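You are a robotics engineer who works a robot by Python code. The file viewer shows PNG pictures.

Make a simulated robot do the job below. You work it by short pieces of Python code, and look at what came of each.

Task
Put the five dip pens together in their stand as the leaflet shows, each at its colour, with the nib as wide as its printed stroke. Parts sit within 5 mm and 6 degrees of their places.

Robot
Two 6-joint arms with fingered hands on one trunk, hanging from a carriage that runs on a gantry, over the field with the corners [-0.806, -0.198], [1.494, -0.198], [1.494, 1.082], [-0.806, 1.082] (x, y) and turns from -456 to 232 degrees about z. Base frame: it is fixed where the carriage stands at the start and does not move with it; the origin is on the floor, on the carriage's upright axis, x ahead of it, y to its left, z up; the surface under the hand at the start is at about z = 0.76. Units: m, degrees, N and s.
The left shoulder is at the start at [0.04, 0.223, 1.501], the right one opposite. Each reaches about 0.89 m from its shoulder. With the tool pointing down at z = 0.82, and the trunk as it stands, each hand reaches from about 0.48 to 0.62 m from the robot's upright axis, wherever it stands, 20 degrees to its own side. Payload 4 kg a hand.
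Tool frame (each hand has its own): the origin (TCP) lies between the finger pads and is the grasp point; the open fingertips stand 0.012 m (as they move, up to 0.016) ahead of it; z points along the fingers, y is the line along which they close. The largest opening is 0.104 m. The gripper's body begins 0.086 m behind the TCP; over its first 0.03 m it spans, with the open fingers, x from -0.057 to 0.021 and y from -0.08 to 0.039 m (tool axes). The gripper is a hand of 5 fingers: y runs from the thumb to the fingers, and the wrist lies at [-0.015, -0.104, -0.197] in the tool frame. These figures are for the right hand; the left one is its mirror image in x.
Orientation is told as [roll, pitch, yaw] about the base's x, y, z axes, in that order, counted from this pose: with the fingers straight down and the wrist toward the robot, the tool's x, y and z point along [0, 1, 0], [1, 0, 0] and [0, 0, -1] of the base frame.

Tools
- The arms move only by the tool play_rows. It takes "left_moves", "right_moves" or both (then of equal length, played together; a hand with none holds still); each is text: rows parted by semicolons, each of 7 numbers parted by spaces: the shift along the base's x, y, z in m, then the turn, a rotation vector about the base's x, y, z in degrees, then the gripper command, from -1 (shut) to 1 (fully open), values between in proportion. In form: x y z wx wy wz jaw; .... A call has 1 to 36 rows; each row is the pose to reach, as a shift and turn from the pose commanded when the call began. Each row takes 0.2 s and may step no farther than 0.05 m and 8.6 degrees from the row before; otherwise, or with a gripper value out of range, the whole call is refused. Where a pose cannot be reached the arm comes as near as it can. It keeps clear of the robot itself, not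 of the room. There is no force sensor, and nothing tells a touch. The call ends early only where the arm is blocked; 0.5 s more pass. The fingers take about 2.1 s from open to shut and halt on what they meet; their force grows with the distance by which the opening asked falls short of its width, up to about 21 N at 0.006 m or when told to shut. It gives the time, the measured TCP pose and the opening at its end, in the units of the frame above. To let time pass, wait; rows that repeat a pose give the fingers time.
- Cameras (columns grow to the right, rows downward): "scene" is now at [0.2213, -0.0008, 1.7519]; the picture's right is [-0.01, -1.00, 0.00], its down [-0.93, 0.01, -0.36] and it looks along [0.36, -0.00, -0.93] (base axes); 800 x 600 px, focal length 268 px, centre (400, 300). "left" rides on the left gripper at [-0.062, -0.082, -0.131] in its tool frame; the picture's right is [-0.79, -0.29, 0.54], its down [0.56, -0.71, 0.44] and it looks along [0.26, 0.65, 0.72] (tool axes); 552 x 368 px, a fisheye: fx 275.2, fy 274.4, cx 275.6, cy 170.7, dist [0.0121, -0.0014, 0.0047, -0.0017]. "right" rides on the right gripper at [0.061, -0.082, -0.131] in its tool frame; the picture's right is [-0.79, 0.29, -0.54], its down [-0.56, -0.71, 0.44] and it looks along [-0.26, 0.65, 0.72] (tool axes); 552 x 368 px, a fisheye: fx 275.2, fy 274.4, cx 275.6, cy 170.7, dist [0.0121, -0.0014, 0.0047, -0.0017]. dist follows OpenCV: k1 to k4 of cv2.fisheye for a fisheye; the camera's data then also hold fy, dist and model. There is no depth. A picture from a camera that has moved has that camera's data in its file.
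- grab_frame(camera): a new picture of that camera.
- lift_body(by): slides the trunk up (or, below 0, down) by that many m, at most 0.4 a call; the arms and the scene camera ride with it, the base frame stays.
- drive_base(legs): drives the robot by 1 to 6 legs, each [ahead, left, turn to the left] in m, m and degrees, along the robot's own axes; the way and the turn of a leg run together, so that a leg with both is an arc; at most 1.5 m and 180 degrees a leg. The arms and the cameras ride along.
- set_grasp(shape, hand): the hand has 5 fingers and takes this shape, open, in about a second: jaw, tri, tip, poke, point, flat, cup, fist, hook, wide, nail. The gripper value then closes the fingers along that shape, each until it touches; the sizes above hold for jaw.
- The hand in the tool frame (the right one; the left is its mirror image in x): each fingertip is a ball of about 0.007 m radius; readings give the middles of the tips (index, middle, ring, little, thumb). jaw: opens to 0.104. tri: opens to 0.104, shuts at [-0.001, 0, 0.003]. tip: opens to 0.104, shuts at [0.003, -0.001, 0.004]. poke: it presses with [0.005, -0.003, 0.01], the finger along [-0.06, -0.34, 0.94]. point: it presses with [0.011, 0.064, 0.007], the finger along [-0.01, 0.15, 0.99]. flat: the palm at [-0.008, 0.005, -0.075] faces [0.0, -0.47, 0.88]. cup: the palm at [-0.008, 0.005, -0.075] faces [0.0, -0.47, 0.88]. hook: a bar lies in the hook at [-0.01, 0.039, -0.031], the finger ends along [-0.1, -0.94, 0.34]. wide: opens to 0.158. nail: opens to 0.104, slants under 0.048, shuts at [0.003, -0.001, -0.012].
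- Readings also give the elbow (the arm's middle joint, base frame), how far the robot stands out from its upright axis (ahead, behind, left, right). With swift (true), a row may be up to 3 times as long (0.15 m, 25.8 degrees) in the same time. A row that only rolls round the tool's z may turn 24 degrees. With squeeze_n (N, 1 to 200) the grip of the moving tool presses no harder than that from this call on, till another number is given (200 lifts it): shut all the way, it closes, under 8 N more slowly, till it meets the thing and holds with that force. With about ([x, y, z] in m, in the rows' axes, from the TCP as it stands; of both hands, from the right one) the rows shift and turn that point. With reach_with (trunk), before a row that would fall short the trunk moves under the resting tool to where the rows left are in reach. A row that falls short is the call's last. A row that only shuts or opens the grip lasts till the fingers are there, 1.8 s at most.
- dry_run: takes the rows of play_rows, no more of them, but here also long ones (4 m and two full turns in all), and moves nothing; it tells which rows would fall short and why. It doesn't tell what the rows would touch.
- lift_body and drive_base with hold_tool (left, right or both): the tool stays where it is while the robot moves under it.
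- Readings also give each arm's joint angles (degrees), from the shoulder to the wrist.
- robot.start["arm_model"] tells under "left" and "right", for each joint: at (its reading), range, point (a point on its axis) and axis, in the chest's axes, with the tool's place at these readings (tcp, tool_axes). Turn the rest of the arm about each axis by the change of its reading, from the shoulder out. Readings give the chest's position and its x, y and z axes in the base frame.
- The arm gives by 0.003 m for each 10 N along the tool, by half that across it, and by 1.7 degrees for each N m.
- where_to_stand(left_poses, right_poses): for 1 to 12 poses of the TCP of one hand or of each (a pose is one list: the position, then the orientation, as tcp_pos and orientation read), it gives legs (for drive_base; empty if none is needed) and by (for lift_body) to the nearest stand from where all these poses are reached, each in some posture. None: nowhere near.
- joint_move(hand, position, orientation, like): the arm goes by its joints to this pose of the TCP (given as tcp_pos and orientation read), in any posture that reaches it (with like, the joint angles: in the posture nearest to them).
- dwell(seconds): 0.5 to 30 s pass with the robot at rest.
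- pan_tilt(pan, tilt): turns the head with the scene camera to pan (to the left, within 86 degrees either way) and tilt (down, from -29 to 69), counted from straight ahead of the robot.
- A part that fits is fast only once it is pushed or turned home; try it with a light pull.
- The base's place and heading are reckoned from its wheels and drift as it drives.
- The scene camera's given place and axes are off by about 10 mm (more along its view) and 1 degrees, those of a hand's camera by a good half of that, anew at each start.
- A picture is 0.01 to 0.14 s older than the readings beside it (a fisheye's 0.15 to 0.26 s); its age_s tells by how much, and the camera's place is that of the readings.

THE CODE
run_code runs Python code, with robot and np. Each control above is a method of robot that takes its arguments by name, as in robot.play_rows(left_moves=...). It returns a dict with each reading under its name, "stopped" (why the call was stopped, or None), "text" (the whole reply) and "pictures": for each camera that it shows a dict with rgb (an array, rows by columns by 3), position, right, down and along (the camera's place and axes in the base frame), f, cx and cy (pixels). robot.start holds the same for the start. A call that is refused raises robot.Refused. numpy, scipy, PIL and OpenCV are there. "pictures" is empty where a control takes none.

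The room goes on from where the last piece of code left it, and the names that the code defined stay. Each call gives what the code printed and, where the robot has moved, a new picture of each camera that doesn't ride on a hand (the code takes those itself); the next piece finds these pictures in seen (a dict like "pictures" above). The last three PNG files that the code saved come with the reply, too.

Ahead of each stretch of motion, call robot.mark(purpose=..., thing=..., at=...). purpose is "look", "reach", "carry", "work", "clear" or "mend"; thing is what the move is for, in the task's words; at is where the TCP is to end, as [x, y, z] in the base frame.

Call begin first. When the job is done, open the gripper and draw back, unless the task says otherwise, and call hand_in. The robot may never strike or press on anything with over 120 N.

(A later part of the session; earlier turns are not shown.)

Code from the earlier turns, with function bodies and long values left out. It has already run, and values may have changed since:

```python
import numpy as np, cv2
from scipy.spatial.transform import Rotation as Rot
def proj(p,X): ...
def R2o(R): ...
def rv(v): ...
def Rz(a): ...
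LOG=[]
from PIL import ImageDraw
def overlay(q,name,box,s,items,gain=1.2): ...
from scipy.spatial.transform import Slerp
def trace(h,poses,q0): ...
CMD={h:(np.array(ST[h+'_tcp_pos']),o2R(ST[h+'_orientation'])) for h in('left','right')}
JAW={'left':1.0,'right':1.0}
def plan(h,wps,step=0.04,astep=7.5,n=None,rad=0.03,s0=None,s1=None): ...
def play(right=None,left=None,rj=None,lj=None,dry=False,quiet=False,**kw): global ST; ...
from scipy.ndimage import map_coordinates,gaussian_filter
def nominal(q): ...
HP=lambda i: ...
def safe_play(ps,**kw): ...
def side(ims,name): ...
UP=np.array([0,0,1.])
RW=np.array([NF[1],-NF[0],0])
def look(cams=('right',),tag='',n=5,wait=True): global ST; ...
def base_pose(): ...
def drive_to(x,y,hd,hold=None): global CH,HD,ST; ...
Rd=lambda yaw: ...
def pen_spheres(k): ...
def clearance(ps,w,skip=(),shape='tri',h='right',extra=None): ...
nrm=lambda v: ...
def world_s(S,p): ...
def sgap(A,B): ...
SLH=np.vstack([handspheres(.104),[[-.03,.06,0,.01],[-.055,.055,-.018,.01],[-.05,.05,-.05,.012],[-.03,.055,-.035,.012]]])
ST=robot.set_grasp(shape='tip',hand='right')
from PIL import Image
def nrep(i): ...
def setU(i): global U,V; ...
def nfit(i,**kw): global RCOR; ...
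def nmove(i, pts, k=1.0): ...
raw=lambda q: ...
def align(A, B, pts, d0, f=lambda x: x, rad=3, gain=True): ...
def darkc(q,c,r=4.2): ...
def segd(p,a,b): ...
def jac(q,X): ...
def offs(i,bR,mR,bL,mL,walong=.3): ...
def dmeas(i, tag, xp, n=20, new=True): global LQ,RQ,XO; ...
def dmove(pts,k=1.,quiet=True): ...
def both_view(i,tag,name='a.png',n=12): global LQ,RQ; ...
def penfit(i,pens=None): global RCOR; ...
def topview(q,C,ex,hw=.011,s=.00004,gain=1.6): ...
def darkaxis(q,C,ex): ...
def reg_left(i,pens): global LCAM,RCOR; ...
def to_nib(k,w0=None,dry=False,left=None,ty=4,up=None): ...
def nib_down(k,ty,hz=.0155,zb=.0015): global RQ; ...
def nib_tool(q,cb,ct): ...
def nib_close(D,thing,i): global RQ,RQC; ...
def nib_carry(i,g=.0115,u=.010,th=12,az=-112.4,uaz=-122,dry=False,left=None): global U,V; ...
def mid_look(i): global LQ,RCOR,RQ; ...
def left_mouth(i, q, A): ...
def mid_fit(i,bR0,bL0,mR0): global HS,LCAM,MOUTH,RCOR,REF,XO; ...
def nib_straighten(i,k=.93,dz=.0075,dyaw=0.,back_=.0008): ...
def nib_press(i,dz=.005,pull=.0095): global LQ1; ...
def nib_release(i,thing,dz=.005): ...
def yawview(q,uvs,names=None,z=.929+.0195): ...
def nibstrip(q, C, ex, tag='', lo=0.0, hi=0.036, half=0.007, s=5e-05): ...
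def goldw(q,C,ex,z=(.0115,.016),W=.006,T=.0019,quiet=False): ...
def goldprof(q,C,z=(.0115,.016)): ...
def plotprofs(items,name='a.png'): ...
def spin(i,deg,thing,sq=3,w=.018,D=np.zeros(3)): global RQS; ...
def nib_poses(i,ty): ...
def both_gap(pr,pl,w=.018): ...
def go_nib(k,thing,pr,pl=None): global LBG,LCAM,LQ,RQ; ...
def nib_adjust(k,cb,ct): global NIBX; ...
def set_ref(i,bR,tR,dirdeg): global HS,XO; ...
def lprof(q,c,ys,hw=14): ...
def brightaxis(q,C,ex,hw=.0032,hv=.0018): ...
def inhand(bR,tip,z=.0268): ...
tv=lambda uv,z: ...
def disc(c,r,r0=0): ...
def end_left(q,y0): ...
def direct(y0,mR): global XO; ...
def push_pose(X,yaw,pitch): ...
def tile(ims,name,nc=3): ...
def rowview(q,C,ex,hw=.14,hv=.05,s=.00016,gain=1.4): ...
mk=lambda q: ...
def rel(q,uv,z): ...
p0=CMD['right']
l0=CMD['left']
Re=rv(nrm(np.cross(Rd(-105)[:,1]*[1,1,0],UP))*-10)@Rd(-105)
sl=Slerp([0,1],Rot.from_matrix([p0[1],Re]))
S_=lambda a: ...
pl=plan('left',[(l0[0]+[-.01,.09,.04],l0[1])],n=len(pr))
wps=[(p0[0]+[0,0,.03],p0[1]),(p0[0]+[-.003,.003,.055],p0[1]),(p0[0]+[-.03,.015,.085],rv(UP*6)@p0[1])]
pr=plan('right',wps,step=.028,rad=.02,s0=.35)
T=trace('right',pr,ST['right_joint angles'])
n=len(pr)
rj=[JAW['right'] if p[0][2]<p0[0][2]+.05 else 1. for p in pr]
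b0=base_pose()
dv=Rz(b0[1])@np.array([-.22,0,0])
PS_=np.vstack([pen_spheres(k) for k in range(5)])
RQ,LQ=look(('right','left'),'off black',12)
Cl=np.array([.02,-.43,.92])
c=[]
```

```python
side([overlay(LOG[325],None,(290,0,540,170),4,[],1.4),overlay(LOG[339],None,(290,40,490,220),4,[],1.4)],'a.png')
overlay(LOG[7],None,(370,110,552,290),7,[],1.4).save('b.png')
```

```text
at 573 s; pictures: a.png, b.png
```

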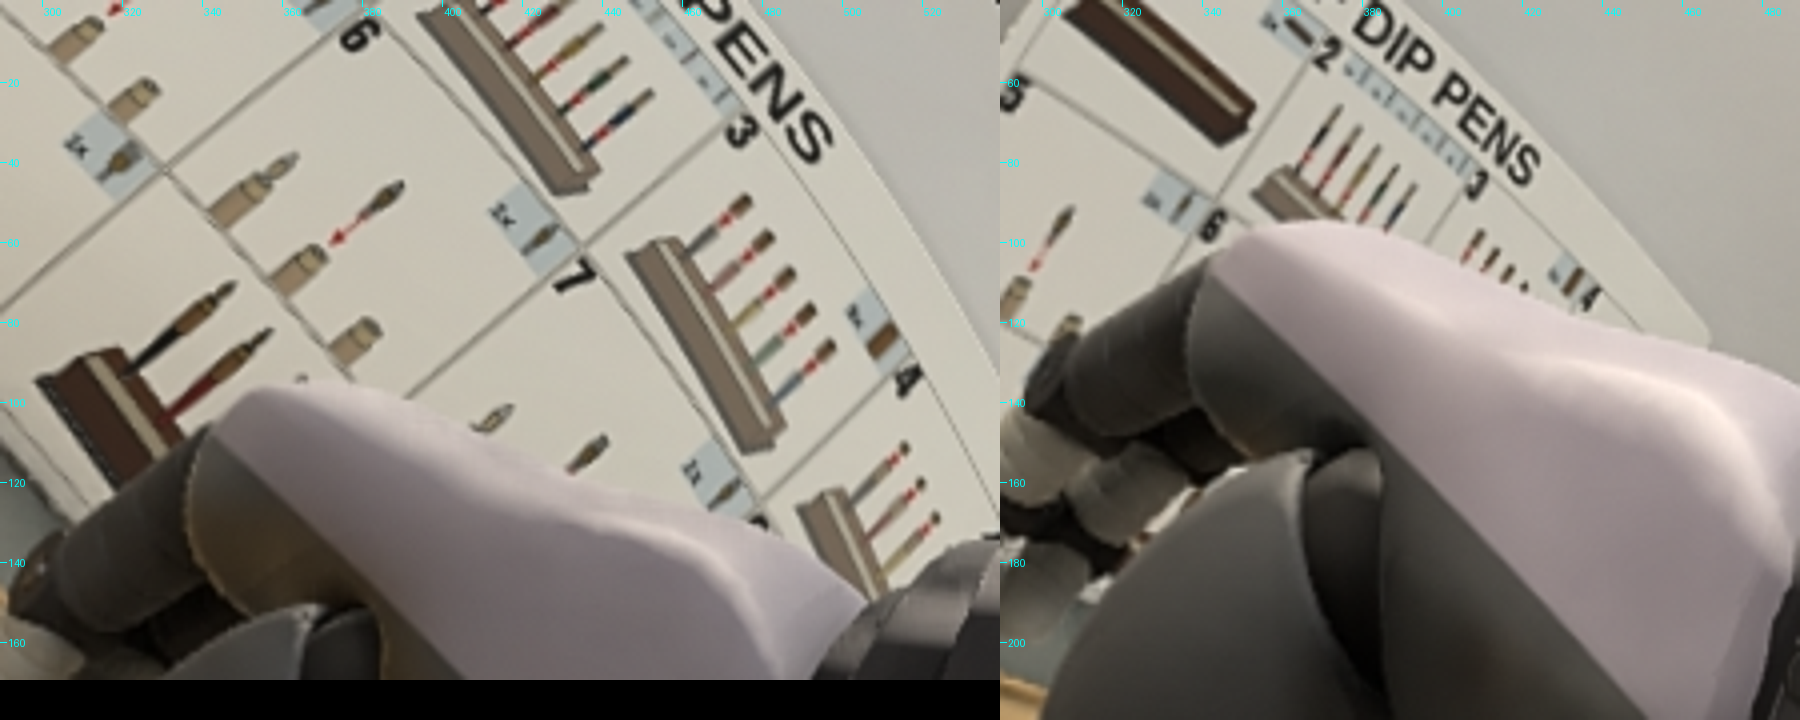

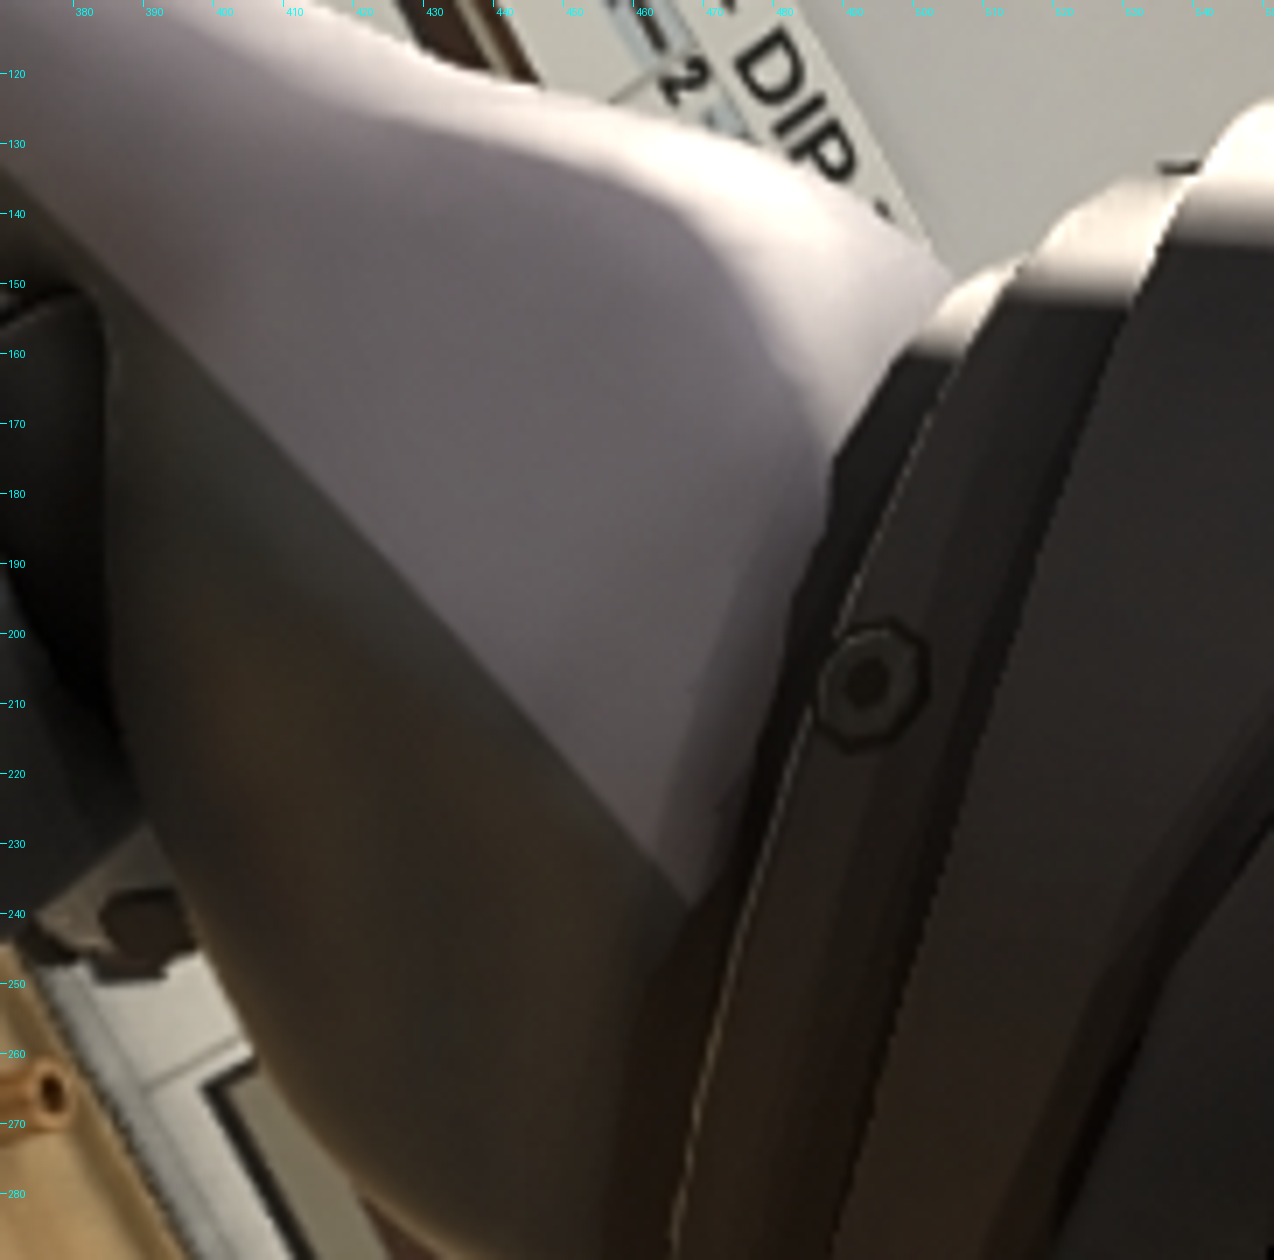

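```python
x,y,h=ST['robot x, y, heading']
drive_to(x+dv[0],y+dv[1],h)
RQ,LQ,SQ=look(('right','left','scene'),'final',16);nominal(RQ);nominal(LQ)
print(ST['right_tcp_pos'],ST['left_tcp_pos'],ST['right_gripper_width'],ST['left_gripper_width'])
overlay(RQ,None,(0,0,330,300),4,[],1.3).save('a.png');overlay(LQ,None,(250,120,480,368),5,[],1.4).save('b.png')
```

```text
None [0.2958, 0.599, -53.4] [0.294, 0.6026, 1.3895] []
left [-8.2  4.4 -1.3] [ 0.2  -0.21  0.  ]
right [-9.9  4.2 -3.4] [-0.64  0.05 -0.2 ]
[0.3938, -0.031, 1.031] [0.5863, 0.0236, 0.9445] 0.1022 0.1037
at 576 s; pictures: scene, a.png, b.png
```

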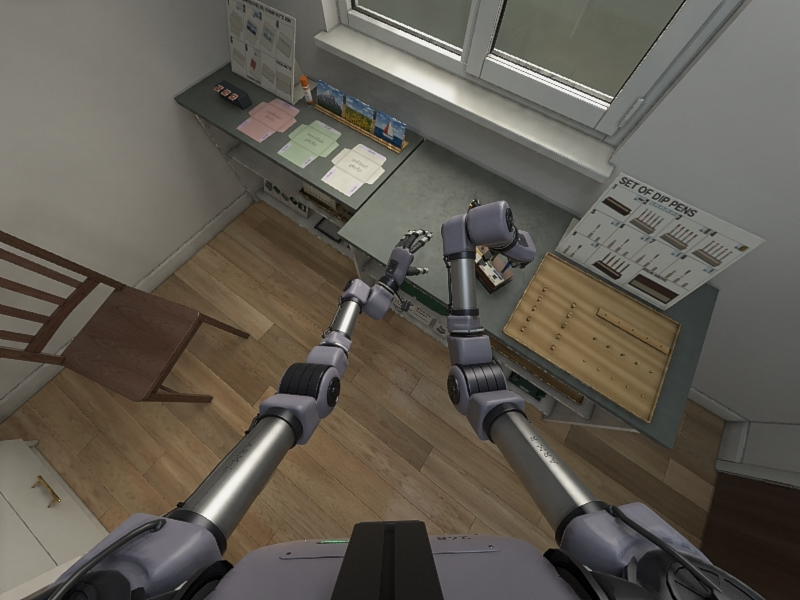

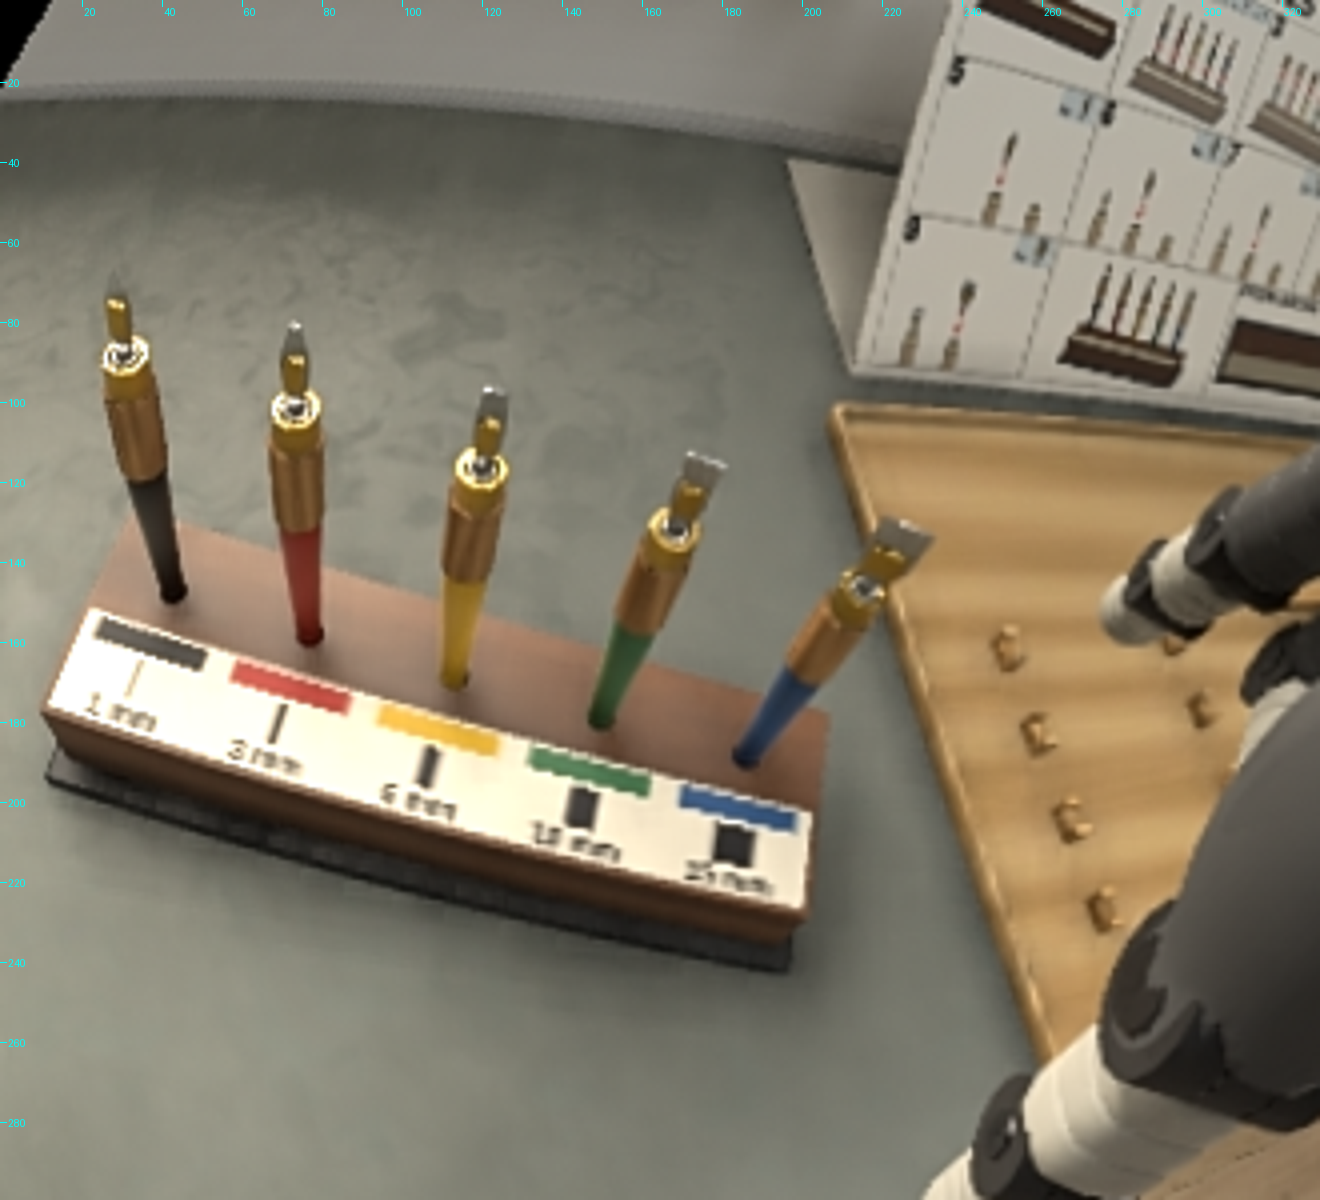

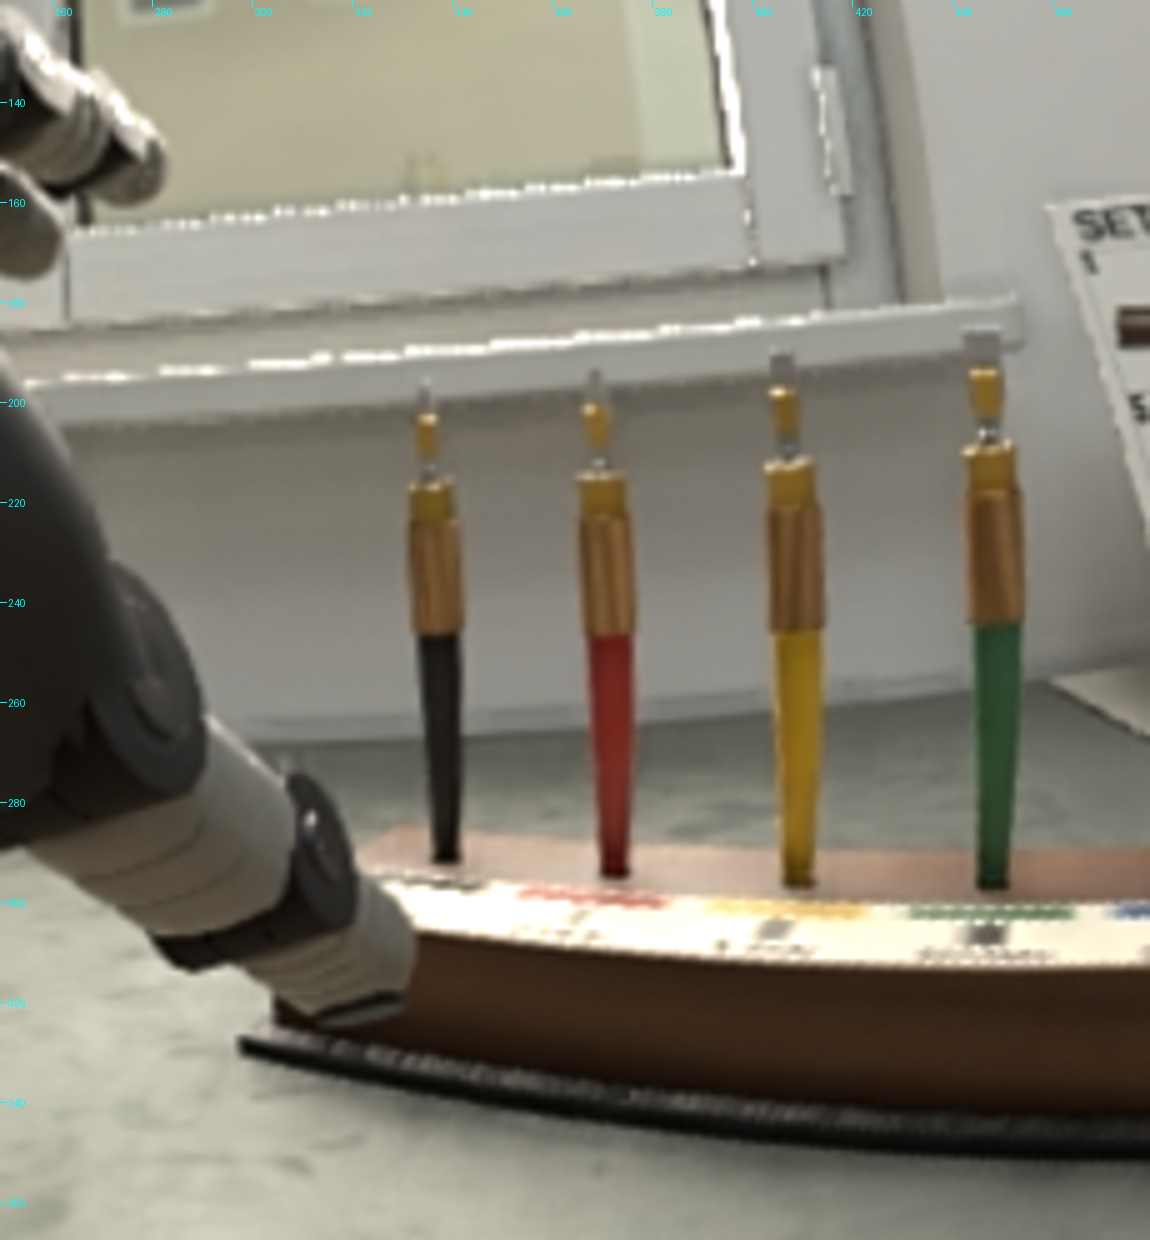

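```python
def elev(q,s=.00018):
    us=np.arange(-.145,.145,s);zs=np.arange(.972,.80,-s);Uu,Zz=np.meshgrid(us,zs);C=HP(2)*[1,1,0];uv=proj(q,C-Uu.reshape(-1,1)*RW+Zz.reshape(-1,1)*UP)
    im=np.stack([map_coordinates(raw(q)[...,c].astype(float),[uv[:,1],uv[:,0]],order=3,cval=0) for c in range(3)],-1).reshape(*Uu.shape,3);a=Image.fromarray(np.clip(im*1.4,0,255).astype(np.uint8));D_=ImageDraw.Draw(a)
    for z in np.arange(.81,.971,.01):
        D_.text((0,(.972-z)/s-5),'%d'%round(z*1000),fill='cyan')
        for u in np.arange(-.14,.1401,.01): x,y=(u+.145)/s,(.972-z)/s;D_.line([x-2,y,x+2,y],fill='cyan')
    return a
elev(LQ).save('a.png');elev(RQ).save('b.png')
```

```text
at 576 s; pictures: a.png, b.png
```

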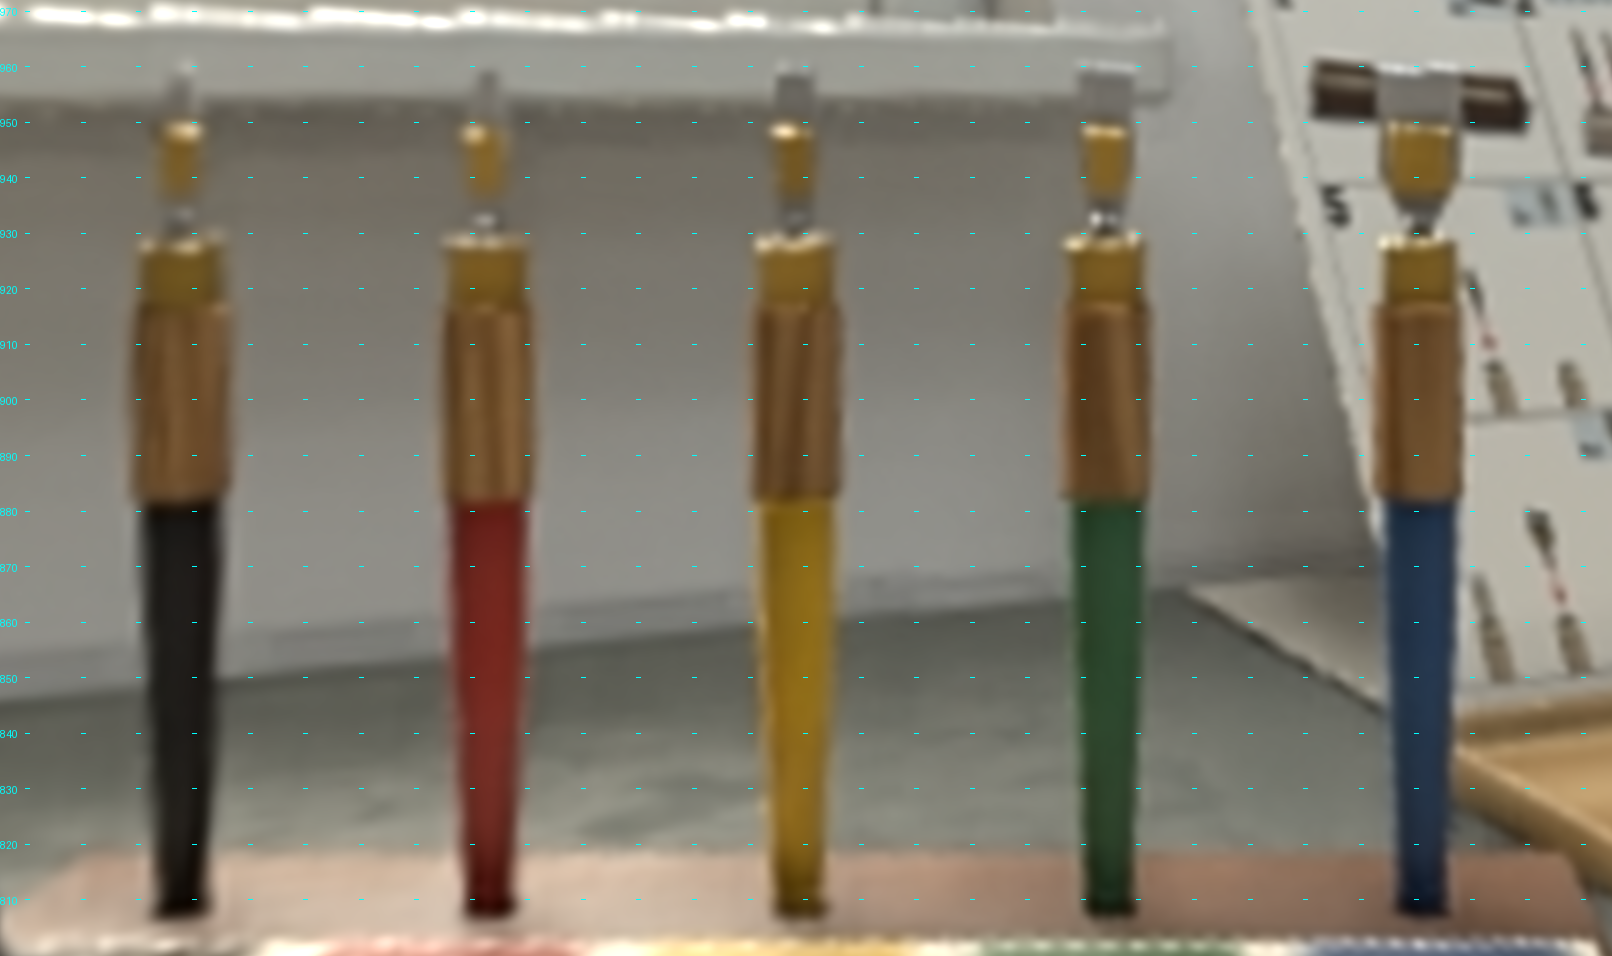

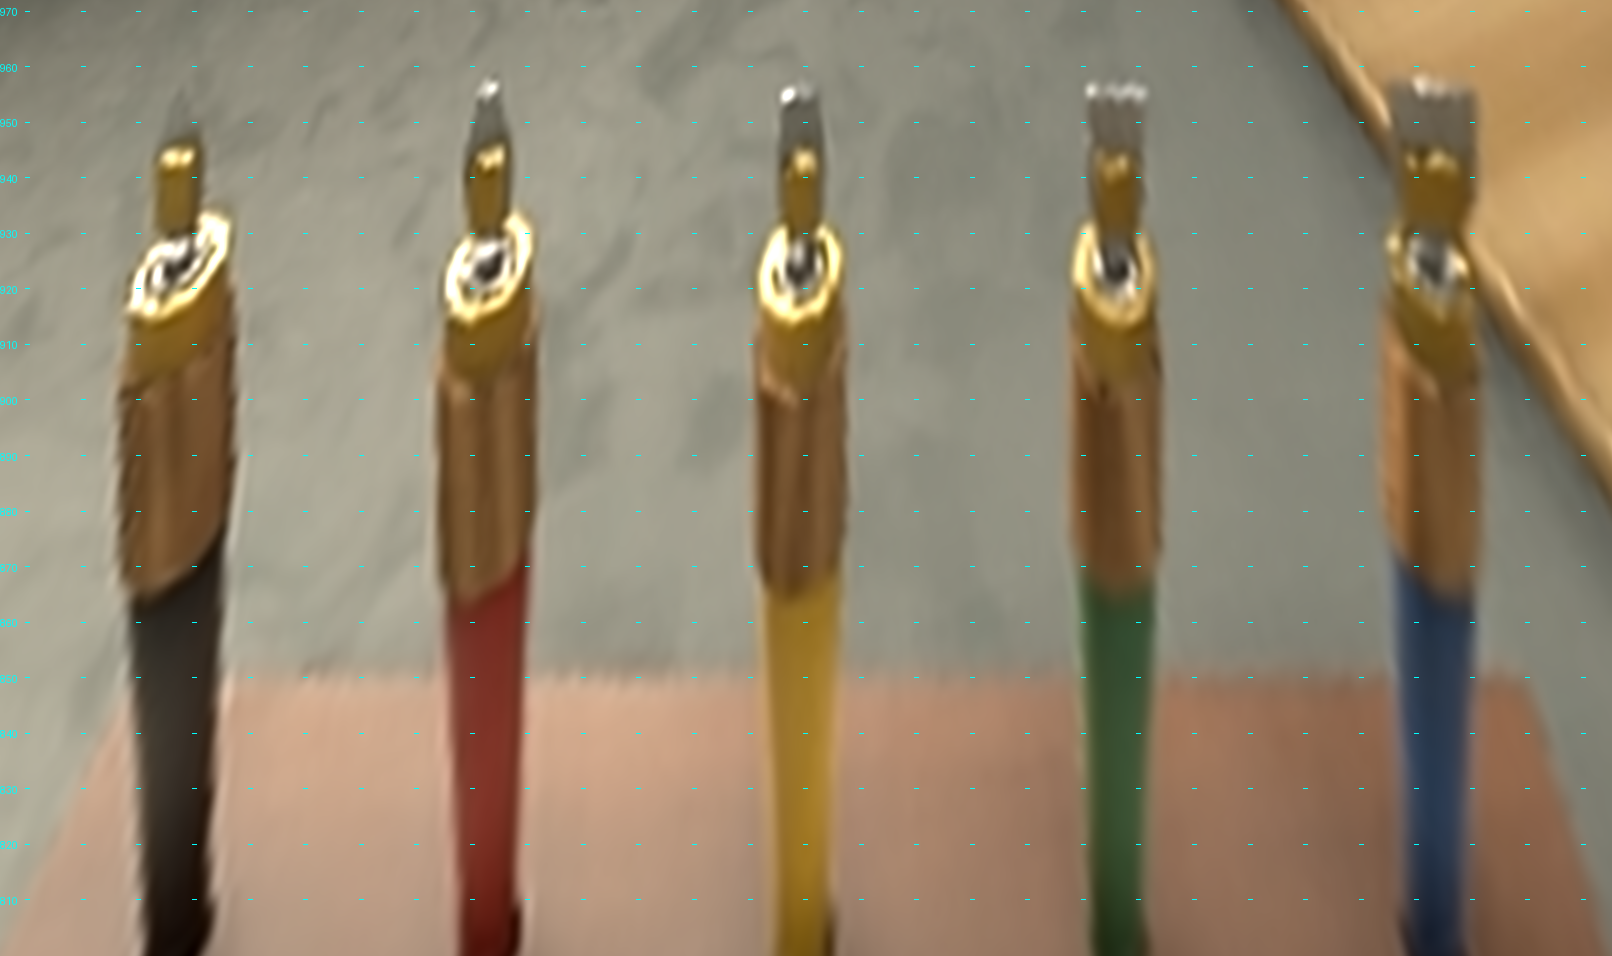

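Request:
hand_in()

```text
Handed in.
```

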